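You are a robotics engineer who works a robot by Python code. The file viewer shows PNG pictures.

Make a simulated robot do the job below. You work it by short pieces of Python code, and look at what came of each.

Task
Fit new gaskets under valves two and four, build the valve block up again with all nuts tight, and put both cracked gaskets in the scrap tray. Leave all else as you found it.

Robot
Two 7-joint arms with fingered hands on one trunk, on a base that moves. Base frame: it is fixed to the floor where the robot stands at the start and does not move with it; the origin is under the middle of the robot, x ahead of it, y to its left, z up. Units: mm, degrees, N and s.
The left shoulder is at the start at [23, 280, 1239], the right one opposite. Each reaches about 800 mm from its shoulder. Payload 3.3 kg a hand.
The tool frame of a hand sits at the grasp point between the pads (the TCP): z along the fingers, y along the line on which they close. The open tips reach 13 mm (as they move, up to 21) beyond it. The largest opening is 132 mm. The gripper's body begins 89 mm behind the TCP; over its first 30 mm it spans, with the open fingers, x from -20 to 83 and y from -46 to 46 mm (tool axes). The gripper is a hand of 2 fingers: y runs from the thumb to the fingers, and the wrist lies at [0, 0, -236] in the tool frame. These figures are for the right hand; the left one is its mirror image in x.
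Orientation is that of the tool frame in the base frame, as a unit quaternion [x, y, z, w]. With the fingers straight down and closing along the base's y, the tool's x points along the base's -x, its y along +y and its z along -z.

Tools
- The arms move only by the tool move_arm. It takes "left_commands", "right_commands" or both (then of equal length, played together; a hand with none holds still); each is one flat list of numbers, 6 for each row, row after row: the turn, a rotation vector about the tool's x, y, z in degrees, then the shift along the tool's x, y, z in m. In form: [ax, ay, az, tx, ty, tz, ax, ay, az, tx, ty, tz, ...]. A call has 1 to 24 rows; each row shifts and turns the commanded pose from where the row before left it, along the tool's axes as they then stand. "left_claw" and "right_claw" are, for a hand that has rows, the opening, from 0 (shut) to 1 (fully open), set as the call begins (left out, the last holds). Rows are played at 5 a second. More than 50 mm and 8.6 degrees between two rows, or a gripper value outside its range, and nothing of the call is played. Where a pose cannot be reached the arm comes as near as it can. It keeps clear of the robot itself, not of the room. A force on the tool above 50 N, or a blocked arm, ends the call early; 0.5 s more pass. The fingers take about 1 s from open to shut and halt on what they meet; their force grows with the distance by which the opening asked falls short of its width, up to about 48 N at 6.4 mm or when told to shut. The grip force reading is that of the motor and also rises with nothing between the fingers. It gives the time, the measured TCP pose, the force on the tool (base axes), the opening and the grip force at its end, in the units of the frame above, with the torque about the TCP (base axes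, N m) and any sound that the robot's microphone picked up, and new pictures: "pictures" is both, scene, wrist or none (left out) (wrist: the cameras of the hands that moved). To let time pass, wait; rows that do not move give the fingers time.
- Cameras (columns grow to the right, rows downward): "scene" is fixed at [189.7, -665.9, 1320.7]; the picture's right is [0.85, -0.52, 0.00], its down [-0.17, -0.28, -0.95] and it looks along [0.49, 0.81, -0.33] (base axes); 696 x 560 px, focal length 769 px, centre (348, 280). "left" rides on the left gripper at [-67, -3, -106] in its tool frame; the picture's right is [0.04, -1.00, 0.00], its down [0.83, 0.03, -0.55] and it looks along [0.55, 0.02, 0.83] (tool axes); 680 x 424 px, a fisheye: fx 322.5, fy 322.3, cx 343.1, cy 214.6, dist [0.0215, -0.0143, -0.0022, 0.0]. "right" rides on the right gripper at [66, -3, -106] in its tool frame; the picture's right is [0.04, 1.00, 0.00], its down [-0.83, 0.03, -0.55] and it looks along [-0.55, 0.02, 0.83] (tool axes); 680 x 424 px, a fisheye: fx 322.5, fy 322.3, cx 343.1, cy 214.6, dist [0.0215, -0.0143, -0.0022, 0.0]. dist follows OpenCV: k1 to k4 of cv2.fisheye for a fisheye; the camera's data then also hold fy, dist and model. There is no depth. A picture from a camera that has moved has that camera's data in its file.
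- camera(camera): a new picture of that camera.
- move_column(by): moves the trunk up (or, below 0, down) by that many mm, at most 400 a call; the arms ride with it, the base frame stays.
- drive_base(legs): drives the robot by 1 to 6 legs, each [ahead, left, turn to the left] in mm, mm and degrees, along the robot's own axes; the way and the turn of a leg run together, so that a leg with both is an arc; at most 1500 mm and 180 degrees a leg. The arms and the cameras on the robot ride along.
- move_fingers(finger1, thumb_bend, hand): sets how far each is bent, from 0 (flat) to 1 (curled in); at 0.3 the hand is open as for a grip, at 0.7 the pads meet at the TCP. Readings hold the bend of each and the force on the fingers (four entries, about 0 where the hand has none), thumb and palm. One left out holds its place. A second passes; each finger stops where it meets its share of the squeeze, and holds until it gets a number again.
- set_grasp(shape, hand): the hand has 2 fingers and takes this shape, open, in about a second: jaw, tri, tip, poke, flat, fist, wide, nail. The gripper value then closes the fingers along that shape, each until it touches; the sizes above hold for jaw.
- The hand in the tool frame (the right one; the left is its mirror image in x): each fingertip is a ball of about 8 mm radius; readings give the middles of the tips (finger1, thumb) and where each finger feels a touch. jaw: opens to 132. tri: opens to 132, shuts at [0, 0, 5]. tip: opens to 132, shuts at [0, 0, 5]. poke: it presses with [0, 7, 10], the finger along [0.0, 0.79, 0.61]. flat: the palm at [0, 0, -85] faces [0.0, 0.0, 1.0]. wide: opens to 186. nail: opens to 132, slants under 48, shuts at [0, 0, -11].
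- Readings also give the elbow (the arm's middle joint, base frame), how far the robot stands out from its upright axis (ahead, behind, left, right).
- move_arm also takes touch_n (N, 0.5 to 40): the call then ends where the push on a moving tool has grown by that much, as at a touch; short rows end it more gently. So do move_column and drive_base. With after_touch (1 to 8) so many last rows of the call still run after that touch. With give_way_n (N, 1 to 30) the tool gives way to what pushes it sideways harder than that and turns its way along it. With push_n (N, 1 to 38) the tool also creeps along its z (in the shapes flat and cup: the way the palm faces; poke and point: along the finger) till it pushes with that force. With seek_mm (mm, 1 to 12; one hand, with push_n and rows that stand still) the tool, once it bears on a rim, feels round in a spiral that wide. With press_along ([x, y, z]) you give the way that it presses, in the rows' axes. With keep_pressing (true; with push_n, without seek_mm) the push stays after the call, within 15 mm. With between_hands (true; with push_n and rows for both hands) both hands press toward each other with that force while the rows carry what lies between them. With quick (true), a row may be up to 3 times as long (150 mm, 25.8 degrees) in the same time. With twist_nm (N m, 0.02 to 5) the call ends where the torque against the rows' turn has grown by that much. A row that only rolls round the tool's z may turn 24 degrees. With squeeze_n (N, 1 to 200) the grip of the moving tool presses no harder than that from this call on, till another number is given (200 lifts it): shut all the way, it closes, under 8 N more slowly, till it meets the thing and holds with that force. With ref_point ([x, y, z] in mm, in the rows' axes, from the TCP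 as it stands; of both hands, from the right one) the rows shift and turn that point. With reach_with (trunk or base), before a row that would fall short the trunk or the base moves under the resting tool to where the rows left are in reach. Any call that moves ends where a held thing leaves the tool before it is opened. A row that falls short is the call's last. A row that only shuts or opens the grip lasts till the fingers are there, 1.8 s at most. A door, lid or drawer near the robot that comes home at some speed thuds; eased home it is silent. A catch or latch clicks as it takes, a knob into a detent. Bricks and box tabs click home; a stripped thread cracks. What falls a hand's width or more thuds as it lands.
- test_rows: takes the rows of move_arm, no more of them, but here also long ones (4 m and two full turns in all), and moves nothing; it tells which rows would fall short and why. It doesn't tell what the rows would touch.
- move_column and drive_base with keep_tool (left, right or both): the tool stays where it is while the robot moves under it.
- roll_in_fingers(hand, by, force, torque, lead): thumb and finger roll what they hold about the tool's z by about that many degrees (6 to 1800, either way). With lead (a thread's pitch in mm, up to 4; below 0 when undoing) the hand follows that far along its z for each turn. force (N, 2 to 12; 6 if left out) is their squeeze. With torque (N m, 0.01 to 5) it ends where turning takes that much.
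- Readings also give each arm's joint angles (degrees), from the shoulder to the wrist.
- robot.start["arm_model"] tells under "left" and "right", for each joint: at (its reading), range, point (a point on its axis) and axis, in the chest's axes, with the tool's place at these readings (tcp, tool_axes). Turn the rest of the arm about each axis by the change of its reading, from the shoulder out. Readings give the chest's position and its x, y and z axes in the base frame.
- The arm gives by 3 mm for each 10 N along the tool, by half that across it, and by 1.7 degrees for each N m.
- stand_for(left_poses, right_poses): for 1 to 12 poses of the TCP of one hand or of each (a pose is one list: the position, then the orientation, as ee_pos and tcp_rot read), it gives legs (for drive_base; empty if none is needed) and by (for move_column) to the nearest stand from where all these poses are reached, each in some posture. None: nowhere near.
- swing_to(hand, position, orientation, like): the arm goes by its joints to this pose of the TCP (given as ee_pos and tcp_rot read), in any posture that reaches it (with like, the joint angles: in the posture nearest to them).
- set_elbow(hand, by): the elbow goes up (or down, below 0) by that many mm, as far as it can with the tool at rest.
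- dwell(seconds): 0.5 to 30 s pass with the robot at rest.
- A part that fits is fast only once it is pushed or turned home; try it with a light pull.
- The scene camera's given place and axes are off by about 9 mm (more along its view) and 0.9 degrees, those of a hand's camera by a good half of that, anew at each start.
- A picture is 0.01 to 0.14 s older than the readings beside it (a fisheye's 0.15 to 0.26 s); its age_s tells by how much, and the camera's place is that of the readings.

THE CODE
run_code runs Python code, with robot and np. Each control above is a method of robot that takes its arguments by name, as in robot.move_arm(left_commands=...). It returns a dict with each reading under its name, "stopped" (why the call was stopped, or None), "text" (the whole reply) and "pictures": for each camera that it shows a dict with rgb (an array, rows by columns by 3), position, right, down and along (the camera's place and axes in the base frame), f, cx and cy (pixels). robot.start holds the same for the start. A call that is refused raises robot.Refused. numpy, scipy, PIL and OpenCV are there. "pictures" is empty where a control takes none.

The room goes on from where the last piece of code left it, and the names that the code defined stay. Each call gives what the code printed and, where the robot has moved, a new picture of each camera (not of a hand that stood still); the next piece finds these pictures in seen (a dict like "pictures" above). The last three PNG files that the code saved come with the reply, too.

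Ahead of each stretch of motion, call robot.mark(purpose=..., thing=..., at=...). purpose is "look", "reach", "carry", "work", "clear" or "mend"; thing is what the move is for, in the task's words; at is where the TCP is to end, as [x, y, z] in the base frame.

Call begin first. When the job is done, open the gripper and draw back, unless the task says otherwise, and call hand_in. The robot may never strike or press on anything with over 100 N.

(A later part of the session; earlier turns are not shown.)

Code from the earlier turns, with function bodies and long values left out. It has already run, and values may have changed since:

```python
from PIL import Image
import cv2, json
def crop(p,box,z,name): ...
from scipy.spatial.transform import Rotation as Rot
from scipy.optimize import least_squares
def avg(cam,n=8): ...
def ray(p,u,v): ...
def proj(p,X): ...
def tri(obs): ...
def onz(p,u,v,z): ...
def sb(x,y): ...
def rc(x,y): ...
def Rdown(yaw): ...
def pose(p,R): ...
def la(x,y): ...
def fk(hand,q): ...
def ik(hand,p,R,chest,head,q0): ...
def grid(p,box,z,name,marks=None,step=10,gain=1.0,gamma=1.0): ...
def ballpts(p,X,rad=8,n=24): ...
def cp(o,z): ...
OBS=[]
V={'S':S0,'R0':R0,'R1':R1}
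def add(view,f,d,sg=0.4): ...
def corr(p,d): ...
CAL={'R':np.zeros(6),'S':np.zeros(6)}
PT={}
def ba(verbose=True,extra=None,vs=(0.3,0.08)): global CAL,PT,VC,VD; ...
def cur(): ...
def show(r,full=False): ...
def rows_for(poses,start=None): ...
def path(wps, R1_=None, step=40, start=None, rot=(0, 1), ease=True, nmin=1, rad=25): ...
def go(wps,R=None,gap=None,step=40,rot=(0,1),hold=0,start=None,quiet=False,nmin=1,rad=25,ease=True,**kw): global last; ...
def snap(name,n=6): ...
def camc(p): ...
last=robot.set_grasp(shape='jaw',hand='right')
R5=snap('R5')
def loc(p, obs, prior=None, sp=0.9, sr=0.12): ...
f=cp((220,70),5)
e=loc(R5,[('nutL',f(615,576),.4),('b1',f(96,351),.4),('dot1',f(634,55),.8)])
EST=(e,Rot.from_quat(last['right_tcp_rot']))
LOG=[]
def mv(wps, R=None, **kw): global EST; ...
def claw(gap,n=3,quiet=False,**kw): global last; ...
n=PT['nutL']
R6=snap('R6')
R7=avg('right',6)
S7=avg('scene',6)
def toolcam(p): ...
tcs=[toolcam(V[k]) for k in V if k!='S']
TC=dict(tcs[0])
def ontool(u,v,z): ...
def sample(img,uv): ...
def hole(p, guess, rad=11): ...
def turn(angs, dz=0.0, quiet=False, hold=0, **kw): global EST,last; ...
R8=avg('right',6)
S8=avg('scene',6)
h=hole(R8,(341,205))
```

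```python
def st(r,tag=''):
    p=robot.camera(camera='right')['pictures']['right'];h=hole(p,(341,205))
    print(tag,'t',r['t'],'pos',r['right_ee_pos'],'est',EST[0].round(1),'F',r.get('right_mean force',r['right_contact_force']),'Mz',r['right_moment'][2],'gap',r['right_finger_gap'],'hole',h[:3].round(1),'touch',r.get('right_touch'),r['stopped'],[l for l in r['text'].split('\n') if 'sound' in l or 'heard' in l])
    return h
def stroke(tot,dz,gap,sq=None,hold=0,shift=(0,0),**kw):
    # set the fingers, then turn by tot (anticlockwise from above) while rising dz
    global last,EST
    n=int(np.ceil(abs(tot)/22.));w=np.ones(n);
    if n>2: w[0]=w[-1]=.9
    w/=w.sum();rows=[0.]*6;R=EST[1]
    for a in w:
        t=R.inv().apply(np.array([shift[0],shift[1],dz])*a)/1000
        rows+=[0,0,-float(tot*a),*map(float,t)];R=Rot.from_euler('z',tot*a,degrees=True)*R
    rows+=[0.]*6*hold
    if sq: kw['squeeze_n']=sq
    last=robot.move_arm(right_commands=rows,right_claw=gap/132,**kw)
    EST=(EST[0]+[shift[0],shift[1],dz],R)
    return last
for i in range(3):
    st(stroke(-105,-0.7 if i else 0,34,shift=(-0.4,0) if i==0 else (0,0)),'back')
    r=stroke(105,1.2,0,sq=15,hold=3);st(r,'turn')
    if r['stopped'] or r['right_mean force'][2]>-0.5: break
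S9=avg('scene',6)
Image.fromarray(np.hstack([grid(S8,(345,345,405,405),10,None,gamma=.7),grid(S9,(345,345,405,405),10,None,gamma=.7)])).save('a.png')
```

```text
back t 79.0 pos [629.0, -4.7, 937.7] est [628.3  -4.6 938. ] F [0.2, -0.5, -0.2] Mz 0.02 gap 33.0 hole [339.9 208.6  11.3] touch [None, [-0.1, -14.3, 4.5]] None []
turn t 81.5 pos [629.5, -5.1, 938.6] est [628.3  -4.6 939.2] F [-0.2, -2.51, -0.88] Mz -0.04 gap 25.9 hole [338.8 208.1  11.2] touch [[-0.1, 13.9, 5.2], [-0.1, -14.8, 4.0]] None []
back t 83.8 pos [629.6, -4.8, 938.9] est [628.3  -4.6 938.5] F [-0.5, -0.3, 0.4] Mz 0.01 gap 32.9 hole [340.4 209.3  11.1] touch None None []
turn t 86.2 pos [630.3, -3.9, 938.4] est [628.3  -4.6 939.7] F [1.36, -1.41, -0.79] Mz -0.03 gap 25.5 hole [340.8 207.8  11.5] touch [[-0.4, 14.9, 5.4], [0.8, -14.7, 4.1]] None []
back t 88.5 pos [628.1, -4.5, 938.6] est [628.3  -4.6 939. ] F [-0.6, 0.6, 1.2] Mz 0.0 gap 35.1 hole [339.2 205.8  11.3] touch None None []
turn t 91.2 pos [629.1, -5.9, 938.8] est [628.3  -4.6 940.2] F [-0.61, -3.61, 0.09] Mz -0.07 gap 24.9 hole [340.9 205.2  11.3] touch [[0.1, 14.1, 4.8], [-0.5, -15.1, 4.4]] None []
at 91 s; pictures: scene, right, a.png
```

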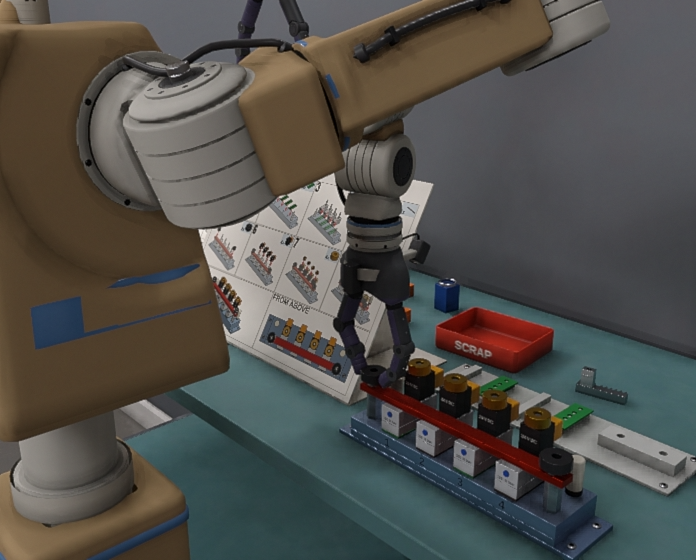

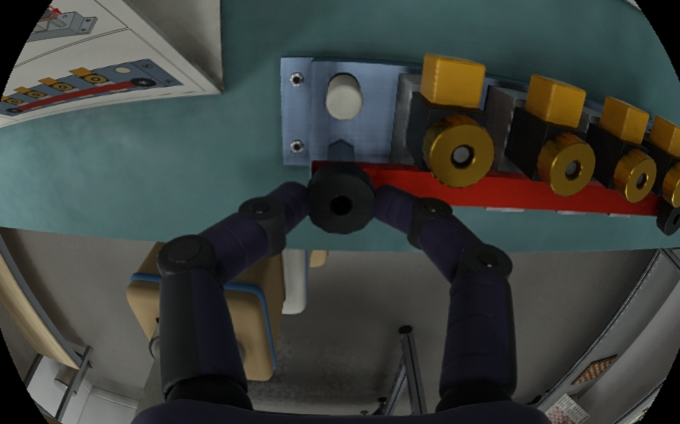

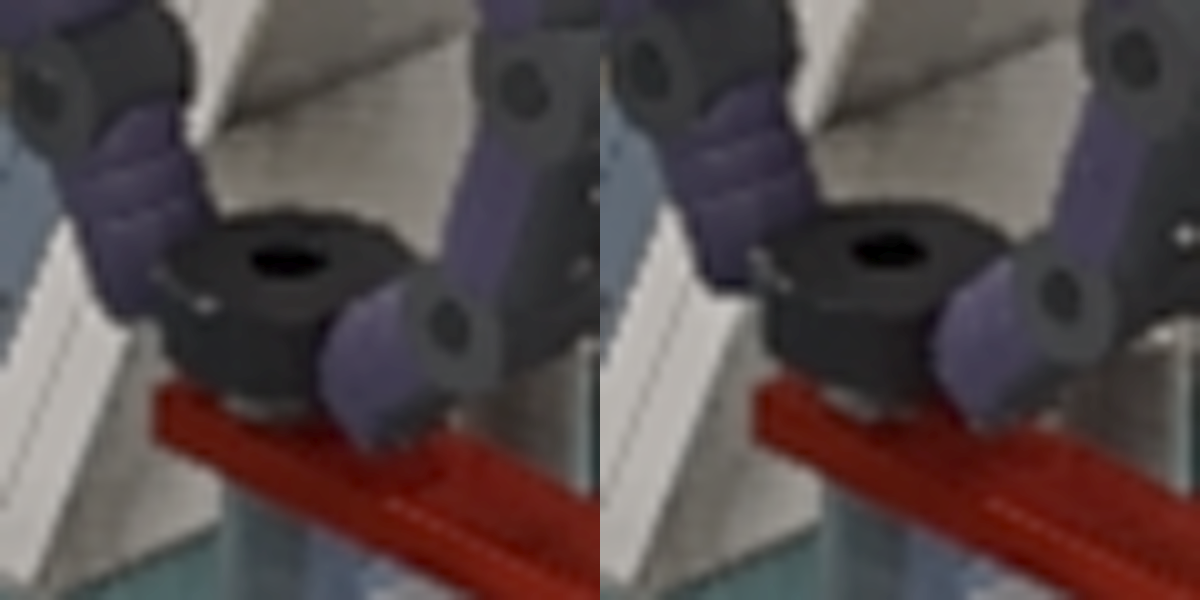

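```python
show(last)
r=mv([EST[0]+[0,0,2.0]],hold=3);st(r)
```

```text
t 91.2 pos [629.1  -5.9 938.8] yaw/tilt [-168.75   -0.02   -0.23] F [-0.8, -3.8, -0.6] M [-0.04, -0.01, -0.07] gap 24.9 grip 15.2 ff [15.1, 0.0, 0.1, 0.0, 11.7, 0.1] tips [[0.2, 18.9, 5.0], [-0.4, -20.4, 3.8]] q [112.4, 19.8, -115.0, 127.6, -64.5, 5.7, -76.3] stopped None
   | left_mean force: [-0.11, -0.4, 0.0]
   | right_mean force: [-0.61, -3.61, 0.09]
   | right_touch: [[0.1, 14.1, 4.8], [-0.5, -15.1, 4.4]]
   | right joints allow a turn about the tool's z of: [250.0, -90.0]
t 92.0 pos [628.6  -5.7 940.8] yaw/tilt [-168.75   -0.01   -0.11] F [-1.5, -3.1, -4.2] M [-0.04, 0.0, 0.0] gap 24.6 grip 14.8 ff [14.3, 0.1, 0.0, 0.0, 11.3, 0.1] tips [[0.2, 18.9, 5.0], [-0.4, -20.4, 3.8]] q [112.5, 19.8, -114.9, 127.7, -64.5, 5.9, -76.2] stopped None
   | left_mean force: [-0.08, -0.48, -0.13]
   | right_mean force: [-0.24, -3.16, -3.86]
   | right_touch: [[0.4, 14.3, 5.2], [-1.0, -14.7, 4.9]]
   | right joints allow a turn about the tool's z of: [250.0, -90.0]
   reading-est [ 0.3 -1.1 -1.4] [-0.11 -0.01  0.25]
 t 92.0 pos [628.6, -5.7, 940.8] est [628.3  -4.6 942.2] F [-0.24, -3.16, -3.86] Mz 0.0 gap 24.6 hole [340.7 204.3  11.2] touch [[0.4, 14.3, 5.2], [-1.0, -14.7, 4.9]] None []
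at 92 s; pictures: scene
```

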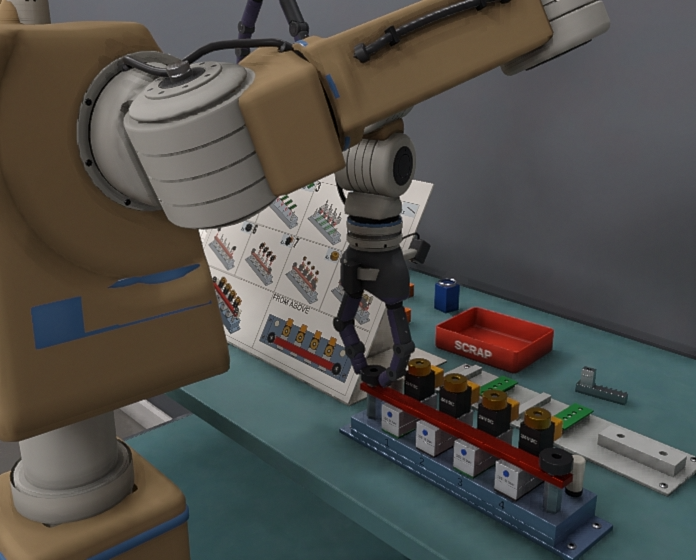

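```python
nst=4
def undo(nmax,first_dz=-2.1,shift=(0,0)):
    global nst
    for i in range(nmax):
        r=stroke(-105,first_dz if i==0 else -2.1,34,shift=shift if i==0 else (0,0))
        if r['stopped']: st(r,'back');return False
        r=stroke(105,2.46,0,sq=15,hold=2);nst+=1;h=st(r,str(nst))
        if r['stopped'] or r['right_mean force'][2]>-1.3 or r['right_finger_gap']<22: return True
    return False
print(undo(8,-2.7,(0,-0.2)))
S10=avg('scene',6)
Image.fromarray(np.hstack([grid(S9,(345,345,405,405),10,None,gamma=.7),grid(S10,(345,345,405,405),10,None,gamma=.7)])).save('a.png')
```

```text
5 t 97.5 pos [628.3, -4.4, 939.8] est [628.3  -4.8 942. ] F [1.69, -0.59, -4.94] Mz -0.02 gap 24.1 hole [341.1 205.5  11. ] touch [[-1.2, 15.0, 4.9], [0.9, -14.8, 3.7]] None []
6 t 102.8 pos [628.4, -4.6, 940.0] est [628.3  -4.8 942.3] F [2.46, -1.1, -2.97] Mz -0.02 gap 23.4 hole [340.5 205.9  11.3] touch [[0.7, 14.1, 6.6], [-0.6, -15.5, 4.3]] None []
7 t 107.5 pos [628.2, -5.7, 942.3] est [628.3  -4.8 942.7] F [2.43, -0.19, -3.34] Mz -0.02 gap 23.9 hole [341.  205.2  11.2] touch [[0.0, 14.0, 4.4], [-0.1, -15.0, 4.1]] None []
8 t 113.0 pos [629.0, -5.1, 941.6] est [628.3  -4.8 943. ] F [1.14, -0.76, -2.63] Mz -0.05 gap 24.8 hole [341.  205.   11.1] touch [[1.0, 14.5, 4.6], [-1.1, -15.1, 4.2]] None []
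9 t 117.6 pos [629.1, -5.3, 943.0] est [628.3  -4.8 943.4] F [1.02, -0.61, -1.95] Mz -0.02 gap 25.0 hole [341.9 205.5  11. ] touch [[0.1, 15.4, 5.3], [1.0, -14.0, 4.0]] None []
10 t 122.3 pos [628.1, -5.4, 942.5] est [628.3  -4.8 943.8] F [0.84, -0.29, -6.17] Mz 0.02 gap 23.8 hole [341.7 205.1  11.2] touch [[1.3, 15.7, 5.1], [-0.3, -15.2, 4.9]] None []
11 t 127.8 pos [628.5, -5.6, 942.9] est [628.3  -4.8 944.1] F [1.21, 0.74, -6.82] Mz -0.03 gap 23.5 hole [341.2 205.3  11.1] touch [[-0.3, 13.6, 4.0], [0.1, -15.6, 5.2]] None []
12 t 132.9 pos [628.4, -5.2, 943.2] est [628.3  -4.8 944.5] F [2.12, -0.53, -3.08] Mz -0.02 gap 24.3 hole [341.6 205.3  10.9] touch [[0.9, 14.7, 4.6], [-0.9, -15.1, 4.6]] None []
False
at 133 s; pictures: scene, right, a.png
```

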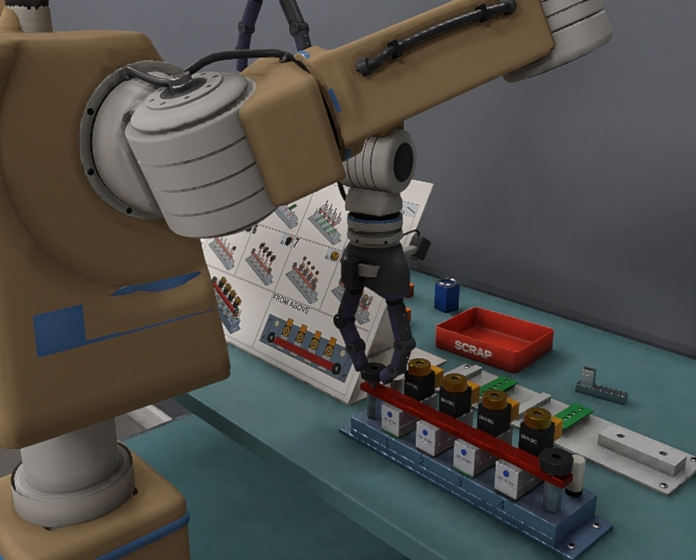

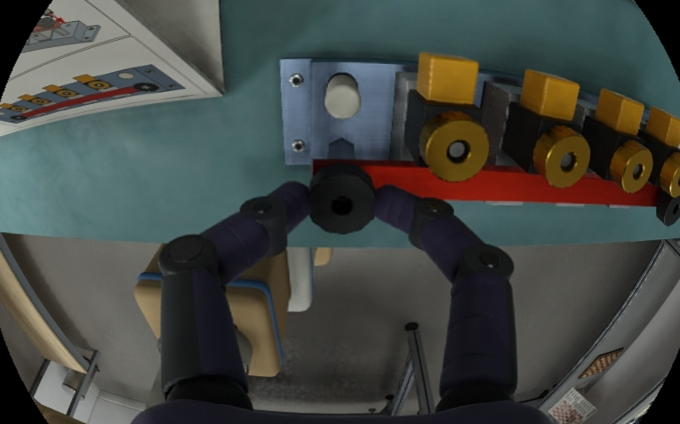

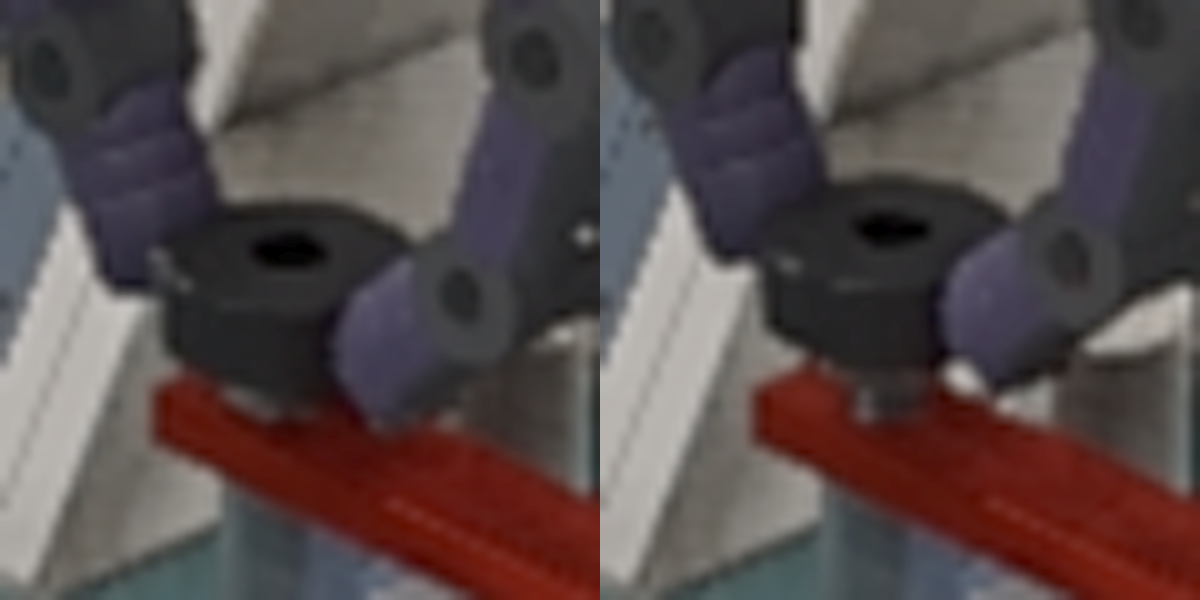

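```python
def undo(nmax,first_dz=-2.2,shift=(0,0)):
    global nst
    for i in range(nmax):
        r=stroke(-105,first_dz if i==0 else -2.2,34,shift=shift if i==0 else (0,0))
        if r['stopped']: st(r,'back');return False
        r=stroke(105,2.5,0,sq=15,hold=2);nst+=1;h=st(r,str(nst))
        if r['stopped'] or r['right_mean force'][2]>-1.1 or r['right_finger_gap']<22: return True
    return False
print(undo(8,-2.3,(0.2,0)))
S11=avg('scene',6)
Image.fromarray(np.hstack([grid(S10,(345,345,405,405),10,None,gamma=.7),grid(S11,(345,345,405,405),10,None,gamma=.7)])).save('a.png')
```

```text
13 t 137.8 pos [630.0, -4.7, 945.8] est [628.5  -4.8 944.7] F [0.05, -0.13, -0.24] Mz 0.01 gap 25.9 hole [340.8 207.   11.4] touch [[-0.2, 13.9, 5.2], [0.0, -14.7, 4.2]] None []
True
at 138 s; pictures: scene, a.png
```

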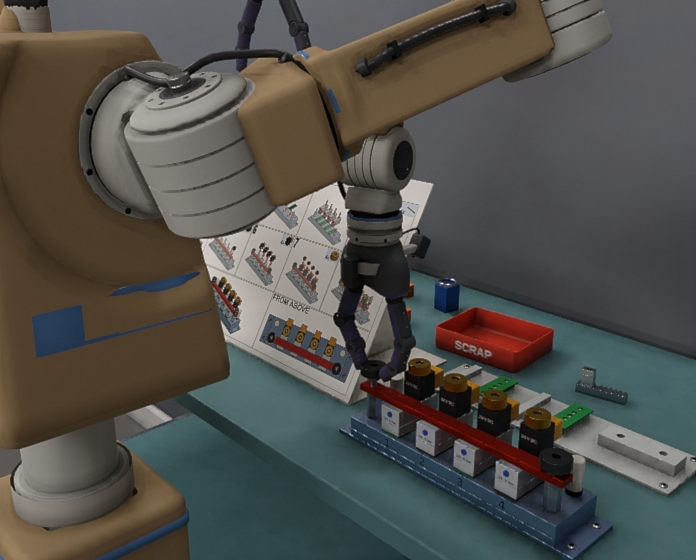

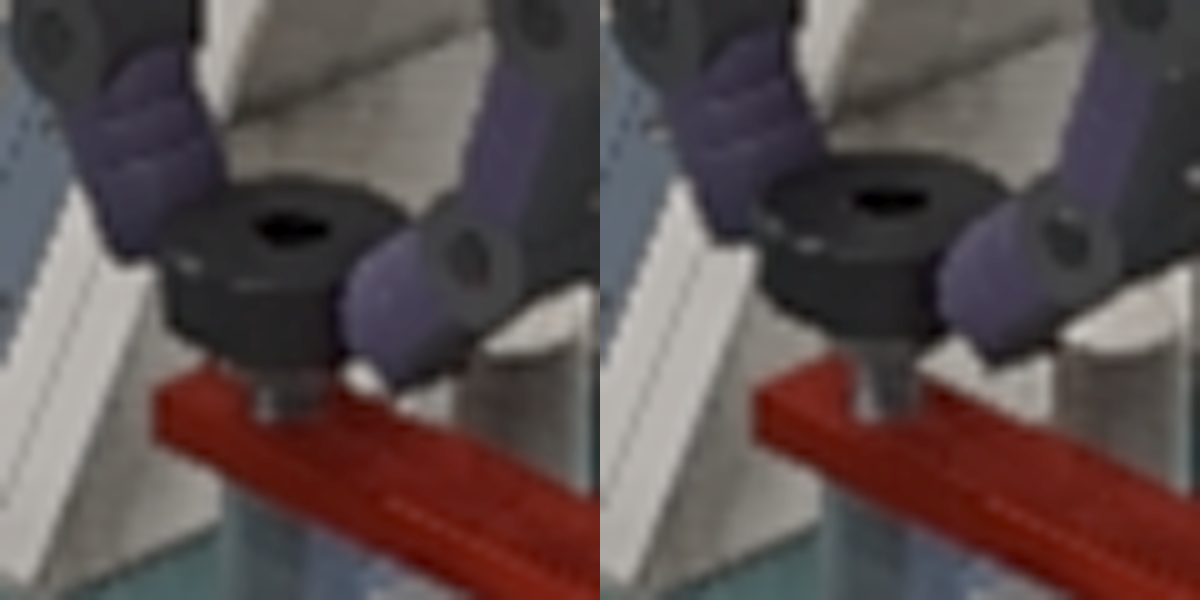

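```python
NL_OFF=dict(est=EST,img=avg('right',6));NL_OFF['hole']=hole(NL_OFF['img'],(341,206));print(NL_OFF['hole'])
# block frame: origin midway between the studs, V to the back, B to the left
mid=(PT['nutL']+PT['nutR'])/2;Bv=(PT['nutL']-PT['nutR']);Bv[2]=0;print('span',np.linalg.norm(Bv));Bv/=np.linalg.norm(Bv);Vv=np.array([Bv[1],-Bv[0],0]);A=np.degrees(np.arctan2(Vv[1],Vv[0]));O=np.array([mid[0],mid[1],0]);print(A,O)
def W(v,b,z): return O+Vv*v+Bv*b+np.array([0,0,z])
def VB(X): d=np.array(X)-O;return np.array([d@Vv,d@Bv,d[2]])
for k in PT: print(k,VB(PT[k]).round(1))
def ortho(p,z,vr,br,sc,name=None,gamma=.8,cam=None,gridmm=None):
    vs=np.arange(vr[1],vr[0],-1/sc);bs=np.arange(br[1],br[0],-1/sc)
    X=O+vs[:,None,None]*Vv+bs[None,:,None]*Bv+np.array([0,0,z]);uv=proj(cam or p,X).astype(np.float32)
    im=cv2.remap(p['rgb'],uv[...,0],uv[...,1],cv2.INTER_CUBIC);im=(255*(im/255.)**gamma).astype(np.uint8)
    if gridmm:
        for v in range(int(np.ceil(vr[0]/gridmm))*gridmm,int(vr[1])+1,gridmm):
            for b in range(int(np.ceil(br[0]/gridmm))*gridmm,int(br[1])+1,gridmm):
                cv2.circle(im,(int(round((br[1]-b)*sc)),int(round((vr[1]-v)*sc))),2,(255,0,255),-1)
            cv2.putText(im,str(v),(2,int((vr[1]-v)*sc)+4),0,.4,(255,255,0),1)
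        for b in range(int(np.ceil(br[0]/gridmm))*gridmm,int(br[1])+1,gridmm): cv2.putText(im,str(b),(int((br[1]-b)*sc)-10,12),0,.4,(255,255,0),1)
    if name: Image.fromarray(im).save(name)
    return im
ortho(VC['R1'],854,(-150,450),(-400,300),1.8,'a.png',gridmm=50);
grid(NL_OFF['img'],(270,140,420,260),6,'b.png',gamma=.6);
```

```text
[340.64993267 207.04009935  11.33857834   9.58459791]
span 238.969007133862
10.967483198331776 [ 651.38440896 -121.90540764    0.        ]
nutL [  0.  119.5 937.7]
nutR [   0.  -119.5  936.8]
b1 [ 30.3  77.5 953.2]
b2 [ 30.1  25.6 953. ]
b3 [ 29.9 -26.3 953.1]
b4 [ 29.6 -78.2 952.4]
dot1 [-16.2  77.6 906.3]
dot2 [-16.1  25.5 905.7]
dot3 [-16.4 -26.4 906.1]
dot4 [-16.8 -78.2 906.2]
scrR1 [  -6.1 -147.6  856.6]
scrR2 [  37.4 -147.8  856.7]
h1 [185.7 -90.3 870.2]
h2 [ 185.3 -140.4  870.6]
pl [ 147.  -160.9  857.6]
pl2 [ 221.1 -159.3  856.6]
pl3 [221.  158.9 858.1]
scrL1 [ -5.6 147.4 856.4]
scrL2 [ 37.5 147.5 859.9]
silL [ 38.1 119.2 918.3]
silR [  38.4 -120.4  918. ]
pl4 [149.6 158.8 858.4]
gR1 [179.4 -22.8 866.8]
gR2 [189.9 -22.2 866.6]
gR3 [200.  -22.  866.6]
gR4 [213.9 -22.4 866.5]
gL0 [159.9  84.4 869.7]
gL1 [174.1  84.4 869.1]
gL2 [185.9  84.6 867.1]
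gL3 [196.   84.7 866.9]
gL4 [210.8  84.8 866.1]
at 138 s; pictures: a.png, b.png
```

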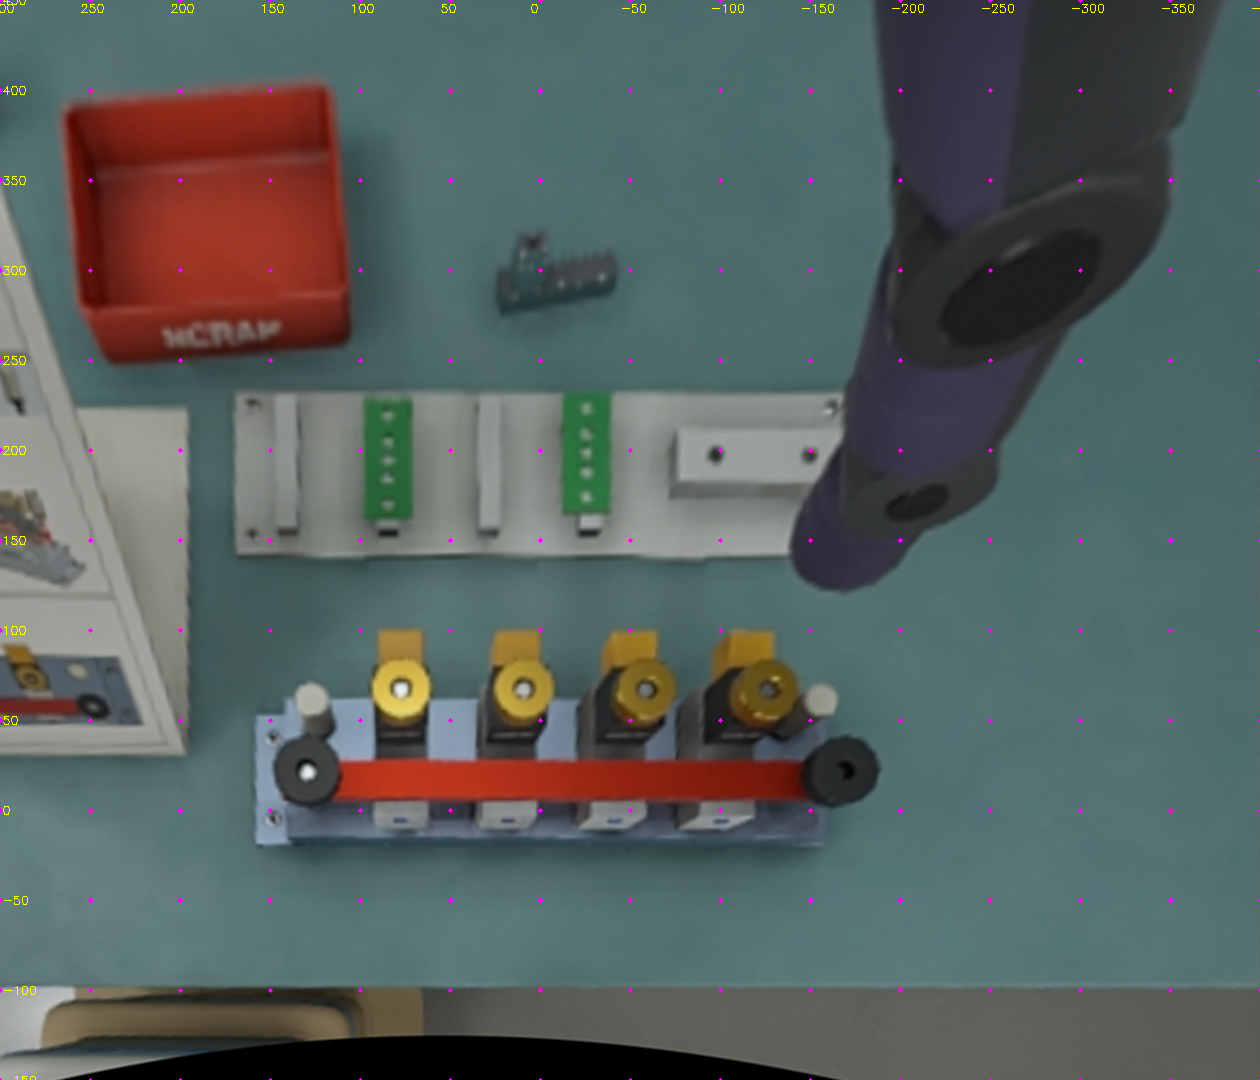

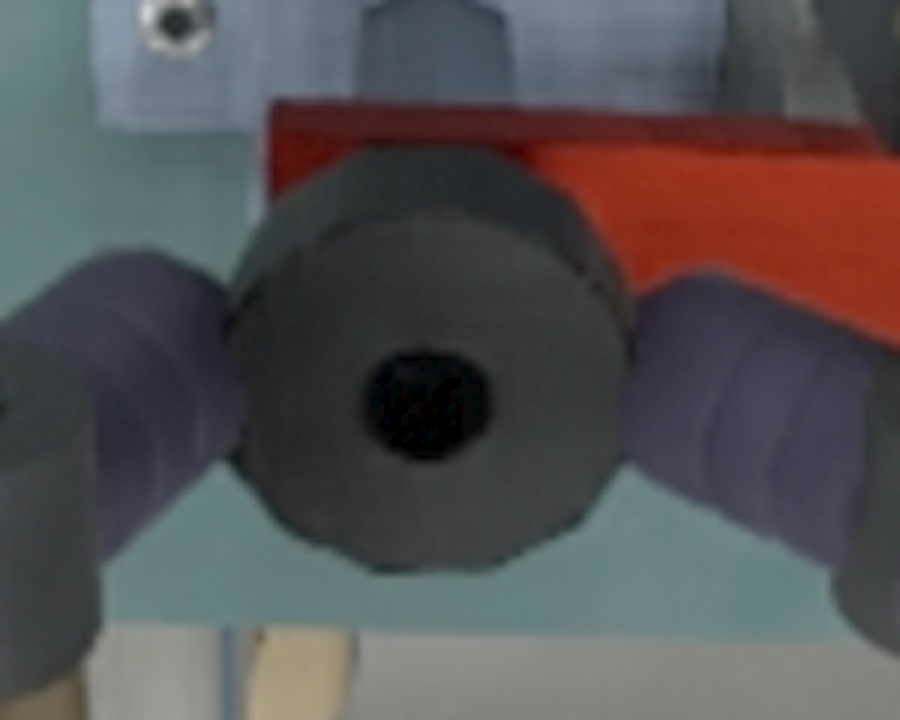

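```python
def path(wps,R1_=None,step=40,start=None,rot=(0,1),ease=True,nmin=1,rad=25):
    # polyline with rounded corners; R1_ is a rotation, or a number: turn about the vertical by that many degrees
    p0,R0_=start if start else cur();R1_=R1_ if R1_ is not None else R0_
    P=[p0]+[np.array(w,float) for w in wps];D=[P[0]]
    for i in range(1,len(P)-1):
        a,b,c=P[i-1],P[i],P[i+1];l1=np.linalg.norm(b-a);l2=np.linalg.norm(c-b);k=min(rad,l1*.49,l2*.49)
        s0=b+(a-b)/l1*k;s1=b+(c-b)/l2*k
        D+=[(1-t)**2*s0+2*t*(1-t)*b+t*t*s1 for t in np.linspace(0,1,12)]
    D.append(P[-1]);D=np.array(D);L=np.r_[0,np.cumsum(np.linalg.norm(np.diff(D,axis=0),axis=1))]+1e-9*np.arange(len(D))
    rv=(R0_.inv()*R1_).as_rotvec()
    if np.linalg.norm(rv)>np.radians(170) and TURN*rv[2]>0: rv=rv*(1-2*np.pi/np.linalg.norm(rv))
    for n in range(nmin,25):
        w=np.ones(n)
        if ease and n>=3: w[0]=.55;w[-1]=.45
        if ease and n>=6: w[-2]=.8;w[1]=.85
        f=np.cumsum(w)/w.sum();g=np.clip((f-rot[0])/(rot[1]-rot[0]),0,1)
        if np.max(np.diff(np.r_[0,f]))*L[-1]<=step and np.max(np.diff(np.r_[0,g]))*np.degrees(np.linalg.norm(rv))<=MAXROT: break
    else: raise Exception('too long')
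    return [(np.array([np.interp(a*L[-1],L,D[:,j]) for j in range(3)]),R0_*Rot.from_rotvec(rv*b)) for a,b in zip(f,g)]
TURN=-1;MAXROT=20
PARK={'nutL':W(-58,40,868.5),'nutR':W(-58,-110,868.5)}
p=EST[0];pk=PARK['nutL'];Rt=Rot.from_euler('z',A-191,degrees=True)*EST[1]
wps=[p+[0,0,45],pk+[0,0,120],pk+[0,0,8]]
pp=path(wps,Rt,20,EST,(0.15,0.8))
for q,R in pp: print(VB(q).round(0),(R*Rdown(0).inv()).as_euler('zyx',degrees=True).round(1))
print(robot.test_rows(right_commands=rows_for(pp,EST))['text'])
print(np.round(np.mean(LOG,0),2))
```

```text
[ -0. 119. 954.] [-169.    0.   -0.]
[ -0. 119. 967.] [-169.    0.   -0.]
[ -3. 116. 983.] [-172.8    0.    -0. ]
[-11. 104. 989.] [168.3   0.   -0. ]
[-21.  91. 989.] [149.4   0.   -0. ]
[-30.  78. 989.] [130.5   0.   -0. ]
[-40.  65. 989.] [111.5   0.   -0. ]
[-49.  52. 987.] [92.6  0.  -0. ]
[-56.  42. 977.] [73.7  0.  -0. ]
[-58.  40. 962.] [54.8  0.  -0. ]
[-58.  40. 945.] [35.9  0.  -0. ]
[-58.  40. 929.] [17.  0. -0.]
[-58.  40. 913.] [11.  0. -0.]
[-58.  40. 897.] [11.  0. -0.]
[-58.  40. 884.] [11.  0. -0.]
[-58.  40. 876.] [11.  0. -0.]
right hand would fall short: row 8, 9, 10, 11, 12, 13 (row 8: joint 3, 4 at its end (1 is at the shoulder); short by 5.0 mm and 6.0 degrees; another posture of the arm reaches the last pose; with reach_with the robot looks for a place from which the rows are in reach)
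right fingertips at the last pose, as now bent (base frame): [[584.0, -75.0, 873.0], [591.0, -113.0, 873.0]]
[ 1.   -0.25 -1.4  -0.09  0.12 -0.02]
at 138 s; pictures: scene
```

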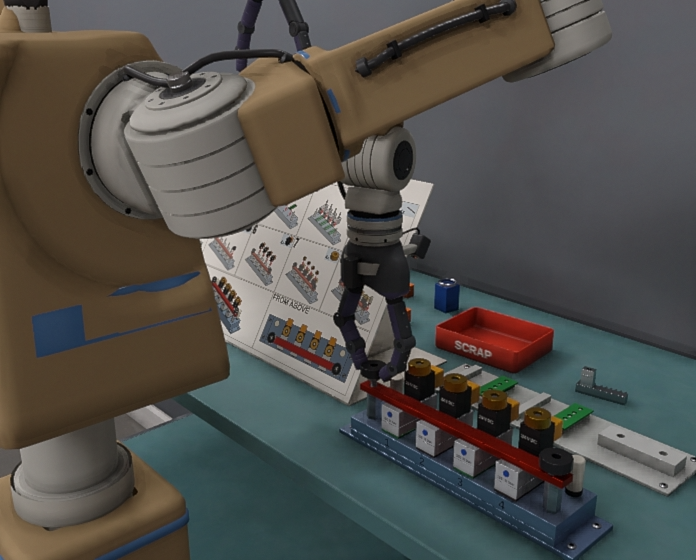

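```python
PARK={'nutL':W(95,-185,868.5),'nutR':W(95,-250,868.5)}
p=EST[0];pk=PARK['nutL']
def check(wps,R,step=40,rot=(0,1),rad=25):
    t=robot.test_rows(right_commands=rows_for(path(wps,R,step,EST,rot,rad=rad),EST))['text'];print(t.split('\n')[0]);return t.startswith('every')
robot.mark(purpose="carry",thing="left nut of the clamp bar",at=list(map(float,pk)))
mv([p+[0,0,14]],step=8,ease=False)
wps=[p+[0,0,50],pk+[0,0,126],pk+[0,0,6]]
if check(wps,Rt,40,(0.04,0.8)):
    mv(wps,Rt,step=40,rot=(0.04,0.8),hold=1)
    st(last)
    mv([pk],step=3,hold=3)
    st(last)
```

```text
t 138.5 pos [629.4  -5.1 959.6] yaw/tilt [-168.98   -0.24   -0.09] F [-0.6, 0.9, 0.1] M [0.0, 0.01, -0.02] gap 25.9 grip 15.5 ff [13.0, 0.0, 0.0, 0.0, 13.1, 0.0] tips [[0.5, 19.0, 4.1], [0.3, -20.0, 3.6]] q [113.4, 21.1, -110.7, 128.2, -67.9, 8.9, -75.7] stopped None
   | right_touch: [[0.3, 14.2, 5.0], [-0.6, -14.7, 3.7]]
   | right joints allow a turn about the tool's z of: [250.0, -90.0]
   reading-est [ 0.9 -0.3  0.9] [-0.09 -0.24  0.02]
every row is in reach
Traceback (most recent call last):
  File "code25", line 10, in <module>
    mv(wps,Rt,step=40,rot=(0.04,0.8),hold=1)
    ~~^^^^^^^^^^^^^^^^^^^^^^^^^^^^^^^^^^^^^^
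  File "code16", line 23, in mv
    r=go(wps,R,start=EST,**kw);EST=(np.array(wps[-1],float),R)
  File "code10", line 38, in go
    last=robot.move_arm(right_commands=rows,**kw)
Refused: row 2 steps farther than a row can; nothing moved
at 138 s; pictures: scene, right
```

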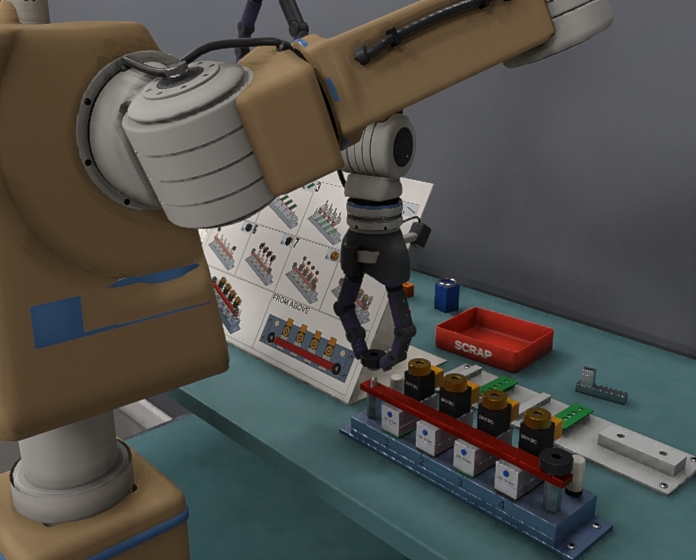

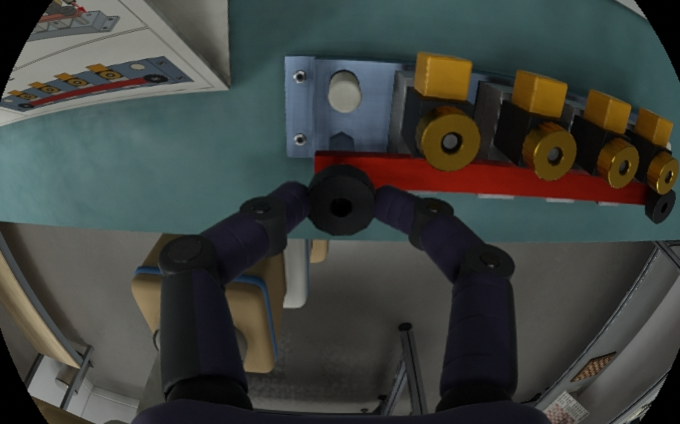

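```python
MAXROT=16
wps=[p+[0,0,52],pk+[0,0,128],pk+[0,0,6]]
R16=snap('R16');V.pop('R16')
mv(wps,Rt,step=40,rot=(0.04,0.85),hold=1,quick=True)
st(last)
mv([pk],step=3,hold=3)
st(last)
```

```text
t 142.8 pos [ 781.3 -283.2  877.5] yaw/tilt [11.02  0.   -0.  ] F [0.6, -0.3, -0.9] M [0.02, -0.02, 0.0] gap 24.6 grip 14.9 ff [12.5, 0.0, 0.0, 0.0, 12.7, 0.1] tips [[-0.7, 20.6, 5.2], [0.3, -20.0, 3.6]] q [103.6, 56.0, -126.3, 84.0, -65.0, 9.5, 27.1] stopped None
   | right_touch: [[-0.2, 14.9, 4.8], [0.0, -13.8, 3.2]]
   | right joints allow a turn about the tool's z of: [150.0, -200.0]
   reading-est [1.5 2.3 3. ] [0.   0.   0.05]
 t 142.8 pos [781.3, -283.2, 877.5] est [ 779.8 -285.5  874.5] F [0.6, -0.3, -0.9] Mz 0.0 gap 24.6 hole [341.9 205.4  10.2] touch [[-0.2, 14.9, 4.8], [0.0, -13.8, 3.2]] None []
t 144.3 pos [ 781.3 -285.5  868.7] yaw/tilt [11.14  0.   -0.  ] F [-0.4, -0.2, 0.0] M [0.01, -0.05, 0.02] gap 24.6 grip 15.1 ff [12.6, 0.0, 0.1, 0.0, 12.6, 0.0] tips [[-0.7, 20.6, 5.2], [0.3, -20.0, 3.6]] q [102.4, 55.8, -126.3, 83.1, -64.0, 9.4, 26.7] stopped None
   | left_mean force: [0.18, -0.03, -0.05]
   | right_mean force: [0.08, 0.04, -0.21]
   | right_touch: [[0.4, 14.8, 5.8], [0.4, -14.1, 4.4]]
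   | right joints allow a turn about the tool's z of: [150.0, -200.0]
   reading-est [ 1.5 -0.   0.2] [0.   0.   0.17]
 t 144.3 pos [781.3, -285.5, 868.7] est [ 779.8 -285.5  868.5] F [0.08, 0.04, -0.21] Mz 0.02 gap 24.6 hole [341.7 205.3   9.7] touch [[0.4, 14.8, 5.8], [0.4, -14.1, 4.4]] None []
at 144 s; pictures: scene, right
```

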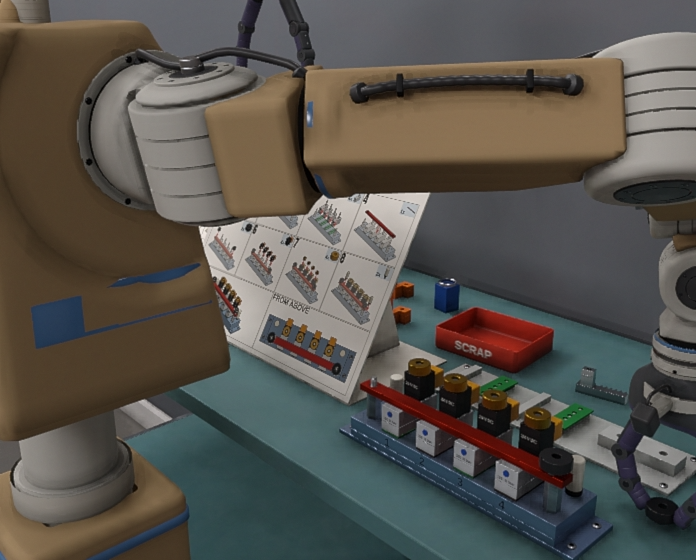

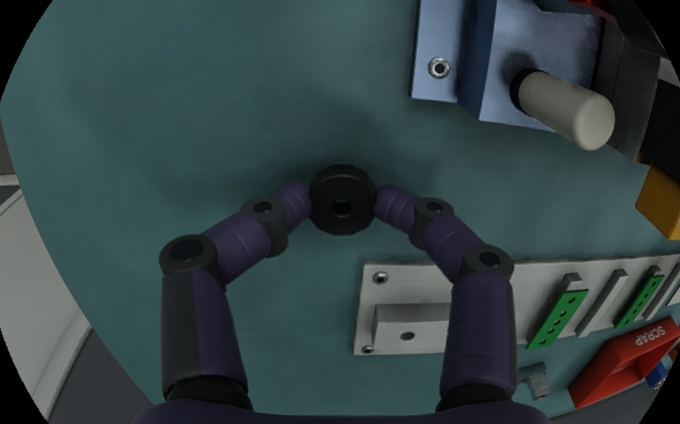

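```python
R17=snap('R17');S17=avg('scene',6)
c=camc(R17)
grid(R17,(400,0,640,160),5,'a.png',[proj(c,PT[k]) for k in PT],gamma=.7)
grid(R17,(340,240,680,370),4,'b.png',[proj(c,PT[k]) for k in PT],gamma=.7)
cs=corr(S17,CAL['S'])
grid(S17,(556,440,696,560),8,'c.png',[proj(cs,PT[k]) for k in PT],gamma=.7);
```

```text
at 144 s; pictures: a.png, b.png, c.png
```

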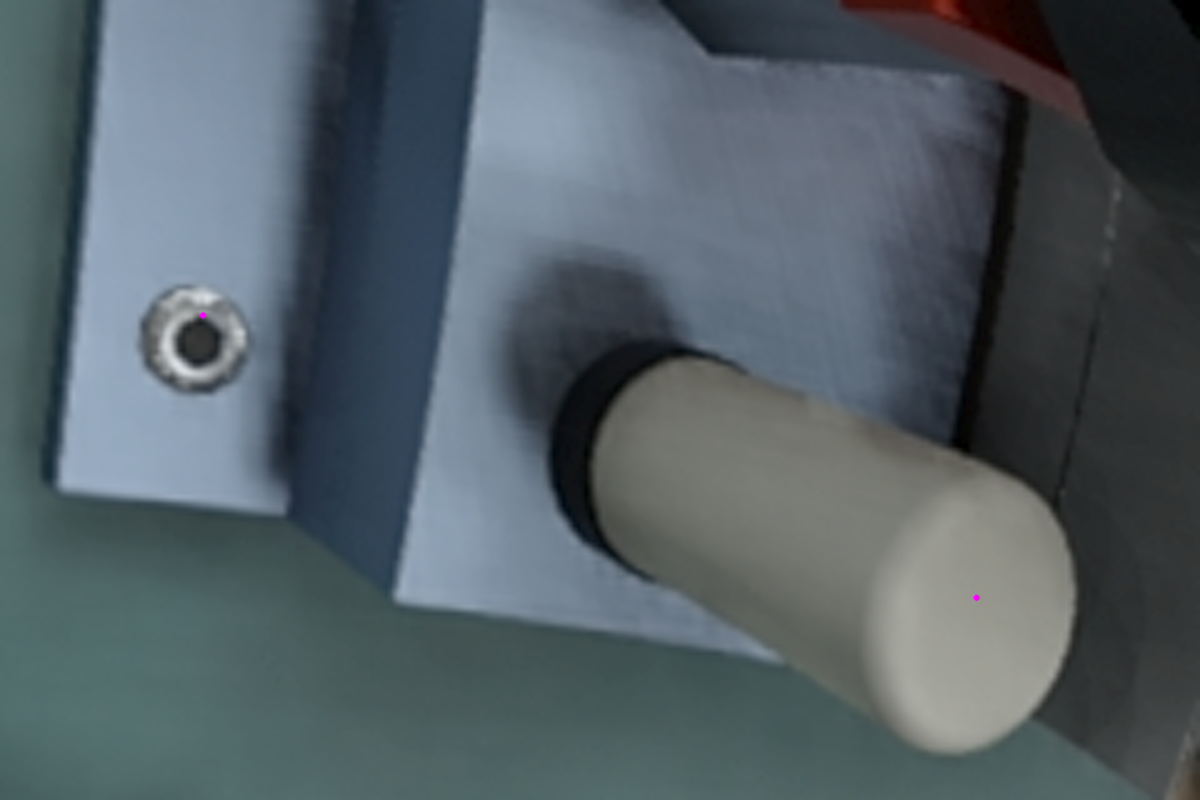

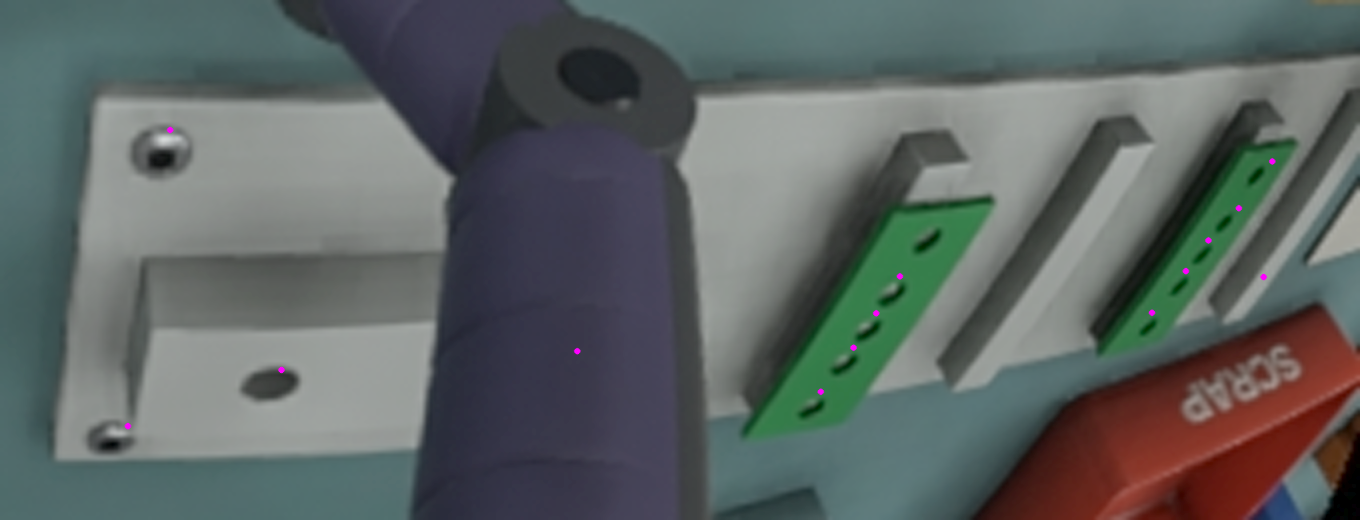

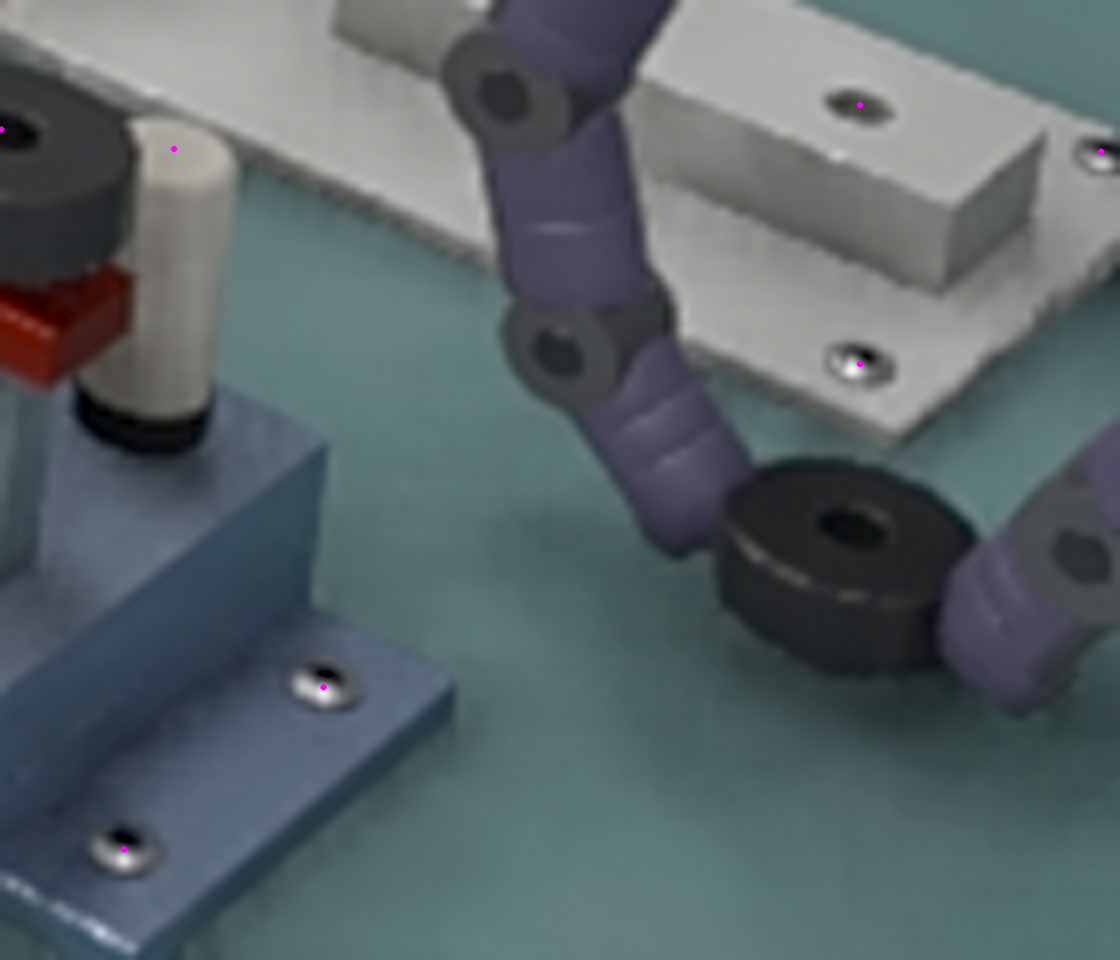

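```python
OBS[:]=[o for o in OBS if not(o[0]=='S' and o[1] in('scrR1','scrR2','pl','pl2'))]
add('S',cp((556,440),8),{'scrR2':(324,676),'scrR1':(125,837),'pl':(865,354),'pl2':(1107,144),'mRR':(326,444),'pRR':(453,683),'pRRb':(453,716),'jRR':(310,605),'blkFR':(950,207),'rackFR':(893,437)},0.35)
add('R17',cp((400,0),5),{'scrR2':(199,341),'mRR':(398,599),'pRR':(60,488),'pRRb':(43,478),'jRR':(290,516)},0.5);add('R17',cp((400,0),5),{'silR':(985,612)},1.2)
add('R17',cp((340,240),4),{'pl':(160,159),'pl2':(108,442),'h2':(270,384),'blkFR':(153,329),'rackFR':(97,98),'gR0':(927,240),'gR1':(891,291),'gR2':(868,327),'gR3':(846,361),'gR4':(812,405),'gL0':(1256,176),'gL1':(1223,222),'gL2':(1202,255),'gL3':(1180,286),'gL4':(1149,326)},0.45)
ba(verbose=False,vs=(0.7,0.12));print({k:v.round(2) for k,v in CAL.items()},{k:v.round(2) for k,v in VD.items()})
for k in PT: print(k,VB(PT[k]).round(1))
```

```text
{'R': array([ 0.49,  0.52, -9.09,  0.48,  0.3 ,  0.28]), 'S': array([-4.24, -4.69,  2.19, -0.3 ,  0.3 ,  0.26])} {'R0': array([ 0.6 ,  1.89,  2.05, -0.02,  0.04, -0.  ]), 'R1': array([ 0.17, -0.13, -0.15, -0.03,  0.15, -0.02]), 'R2': array([-0.36,  1.33, -1.59,  0.01, -0.33,  0.35]), 'R3': array([ 0.62, -0.83, -0.02,  0.05,  0.04,  0.  ]), 'R4': array([-0.79,  0.79,  0.31, -0.02, -0.02,  0.  ]), 'R5': array([-0.31, -0.38, -0.  ,  0.02, -0.03, -0.01]), 'R6': array([ 0.,  0., -0.,  0.,  0.,  0.]), 'R17': array([ 0.66, -0.57,  0.68,  0.02,  0.12, -0.17])}
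nutL [ -0.  119.  937.7]
nutR [  -0.  -119.7  937.4]
b1 [ 30.3  77.1 953.4]
b2 [ 30.   25.4 953.4]
b3 [ 29.8 -26.5 953.5]
b4 [ 29.6 -78.4 952.9]
dot1 [-16.4  77.2 906.8]
dot2 [-16.1  25.1 906.1]
dot3 [-16.5 -26.7 906.6]
dot4 [-16.8 -78.5 906.7]
h1 [185.7 -90.7 870.8]
h2 [ 185.3 -140.6  871.2]
pl3 [221.2 158.4 858.1]
scrR1 [  -5.8 -147.8  858.6]
scrR2 [  38.5 -147.7  857.8]
pl [ 150.  -160.6  858. ]
pl2 [ 221.5 -160.5  858. ]
scrL1 [ -5.6 146.8 856.5]
scrL2 [ 37.4 147.  860.2]
silL [ 38.  118.7 918.5]
silR [  37.9 -120.8  918.8]
pl4 [149.6 158.3 858.6]
gR0 [166.2 -22.8 867. ]
gR1 [179.6 -23.3 867. ]
gR2 [189.9 -22.7 866.8]
gR3 [199.8 -22.5 867. ]
gR4 [213.8 -22.8 866.8]
gL0 [162.1  84.2 867. ]
gL1 [176.2  84.2 866.6]
gL2 [186.   84.1 867.2]
gL3 [196.   84.2 867.2]
gL4 [210.2  84.2 866.9]
mRR [  52.7 -136.8  878.7]
pRR [  52.3 -157.   855.1]
pRRb [  52.5 -157.5  850.5]
jRR [  52.4 -137.4  855.8]
blkFR [ 172.6 -159.8  869.9]
rackFR [ 142.9 -169.3  853.2]
at 144 s; pictures: none, as the robot has not moved
```

```python
mv([EST[0]-[0,0,2.6]],step=3,hold=2)
PARK['nutL_est']=EST
robot.mark(purpose="reach",thing="right nut of the clamp bar",at=[674,-239.5,937.5])
claw(38,n=1)
n=PT['nutR'];p=EST[0]
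mv([p+[0,0,108],[n[0],n[1],976],[n[0],n[1],956]],Rdown(A),step=36,hold=2,rad=35)
R18=snap('R18');c=camc(R18)
grid(R18,(260,60,520,260),5,'a.png',[proj(c,PT[k]) for k in PT],gamma=.7);
```

```text
t 145.0 pos [ 780.  -286.2  867.4] yaw/tilt [11.14  0.   -0.  ] F [0.3, -1.2, -1.1] M [-0.01, 0.02, 0.01] gap 24.6 grip 15.0 ff [12.6, 0.0, 0.1, 0.0, 12.8, 0.0] tips [[-0.7, 20.6, 5.2], [0.3, -20.0, 3.6]] q [102.0, 55.8, -126.3, 83.1, -63.7, 9.2, 26.8] stopped None
   | left_mean force: [-0.07, -0.16, -0.06]
   | right_mean force: [0.0, -0.09, -0.02]
   | right_touch: [[0.2, 15.5, 4.9], [-0.5, -13.9, 3.9]]
   | right joints allow a turn about the tool's z of: [150.0, -200.0]
   reading-est [ 0.2 -0.7  1.5] [0.   0.   0.17]
t 146.0 pos [ 780.1 -286.1  867.6] yaw/tilt [11.14  0.   -0.  ] F [-0.7, -0.4, -0.9] M [0.0, 0.03, 0.04] gap 38.8 grip 0.1 ff [0.1, 0.0, 0.1, 0.0, 0.1, 0.0] tips [[0.5, 27.1, 5.0], [0.2, -28.0, 3.9]] q [102.1, 55.8, -126.3, 83.1, -63.7, 9.2, 26.7] stopped None
   | left_mean force: [0.09, 0.12, 0.05]
   | right_mean force: [0.41, 0.06, 0.17]
   | right joints allow a turn about the tool's z of: [150.0, -200.0]
   reading-est [ 0.3 -0.6  1.7]
t 148.3 pos [ 675.8 -239.5  957.8] yaw/tilt [11.14 -0.01 -0.11] F [-0.2, -0.1, 0.2] M [-0.01, -0.03, 0.0] gap 39.0 grip 0.1 ff [0.1, 0.0, 0.0, 0.0, 0.0, 0.0] tips [[0.5, 27.1, 5.0], [-0.1, -27.0, 3.7]] q [125.3, 67.4, -126.8, 124.1, -79.2, 7.7, 52.6] stopped None
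   | left_mean force: [-0.16, 0.14, -0.14]
   | right_mean force: [-0.08, 0.25, -0.08]
   | right joints allow a turn about the tool's z of: [120.0, -220.0]
   reading-est [ 1.7 -0.1  1.8] [-0.11 -0.01  0.17]
at 148 s; pictures: scene, right, a.png
```

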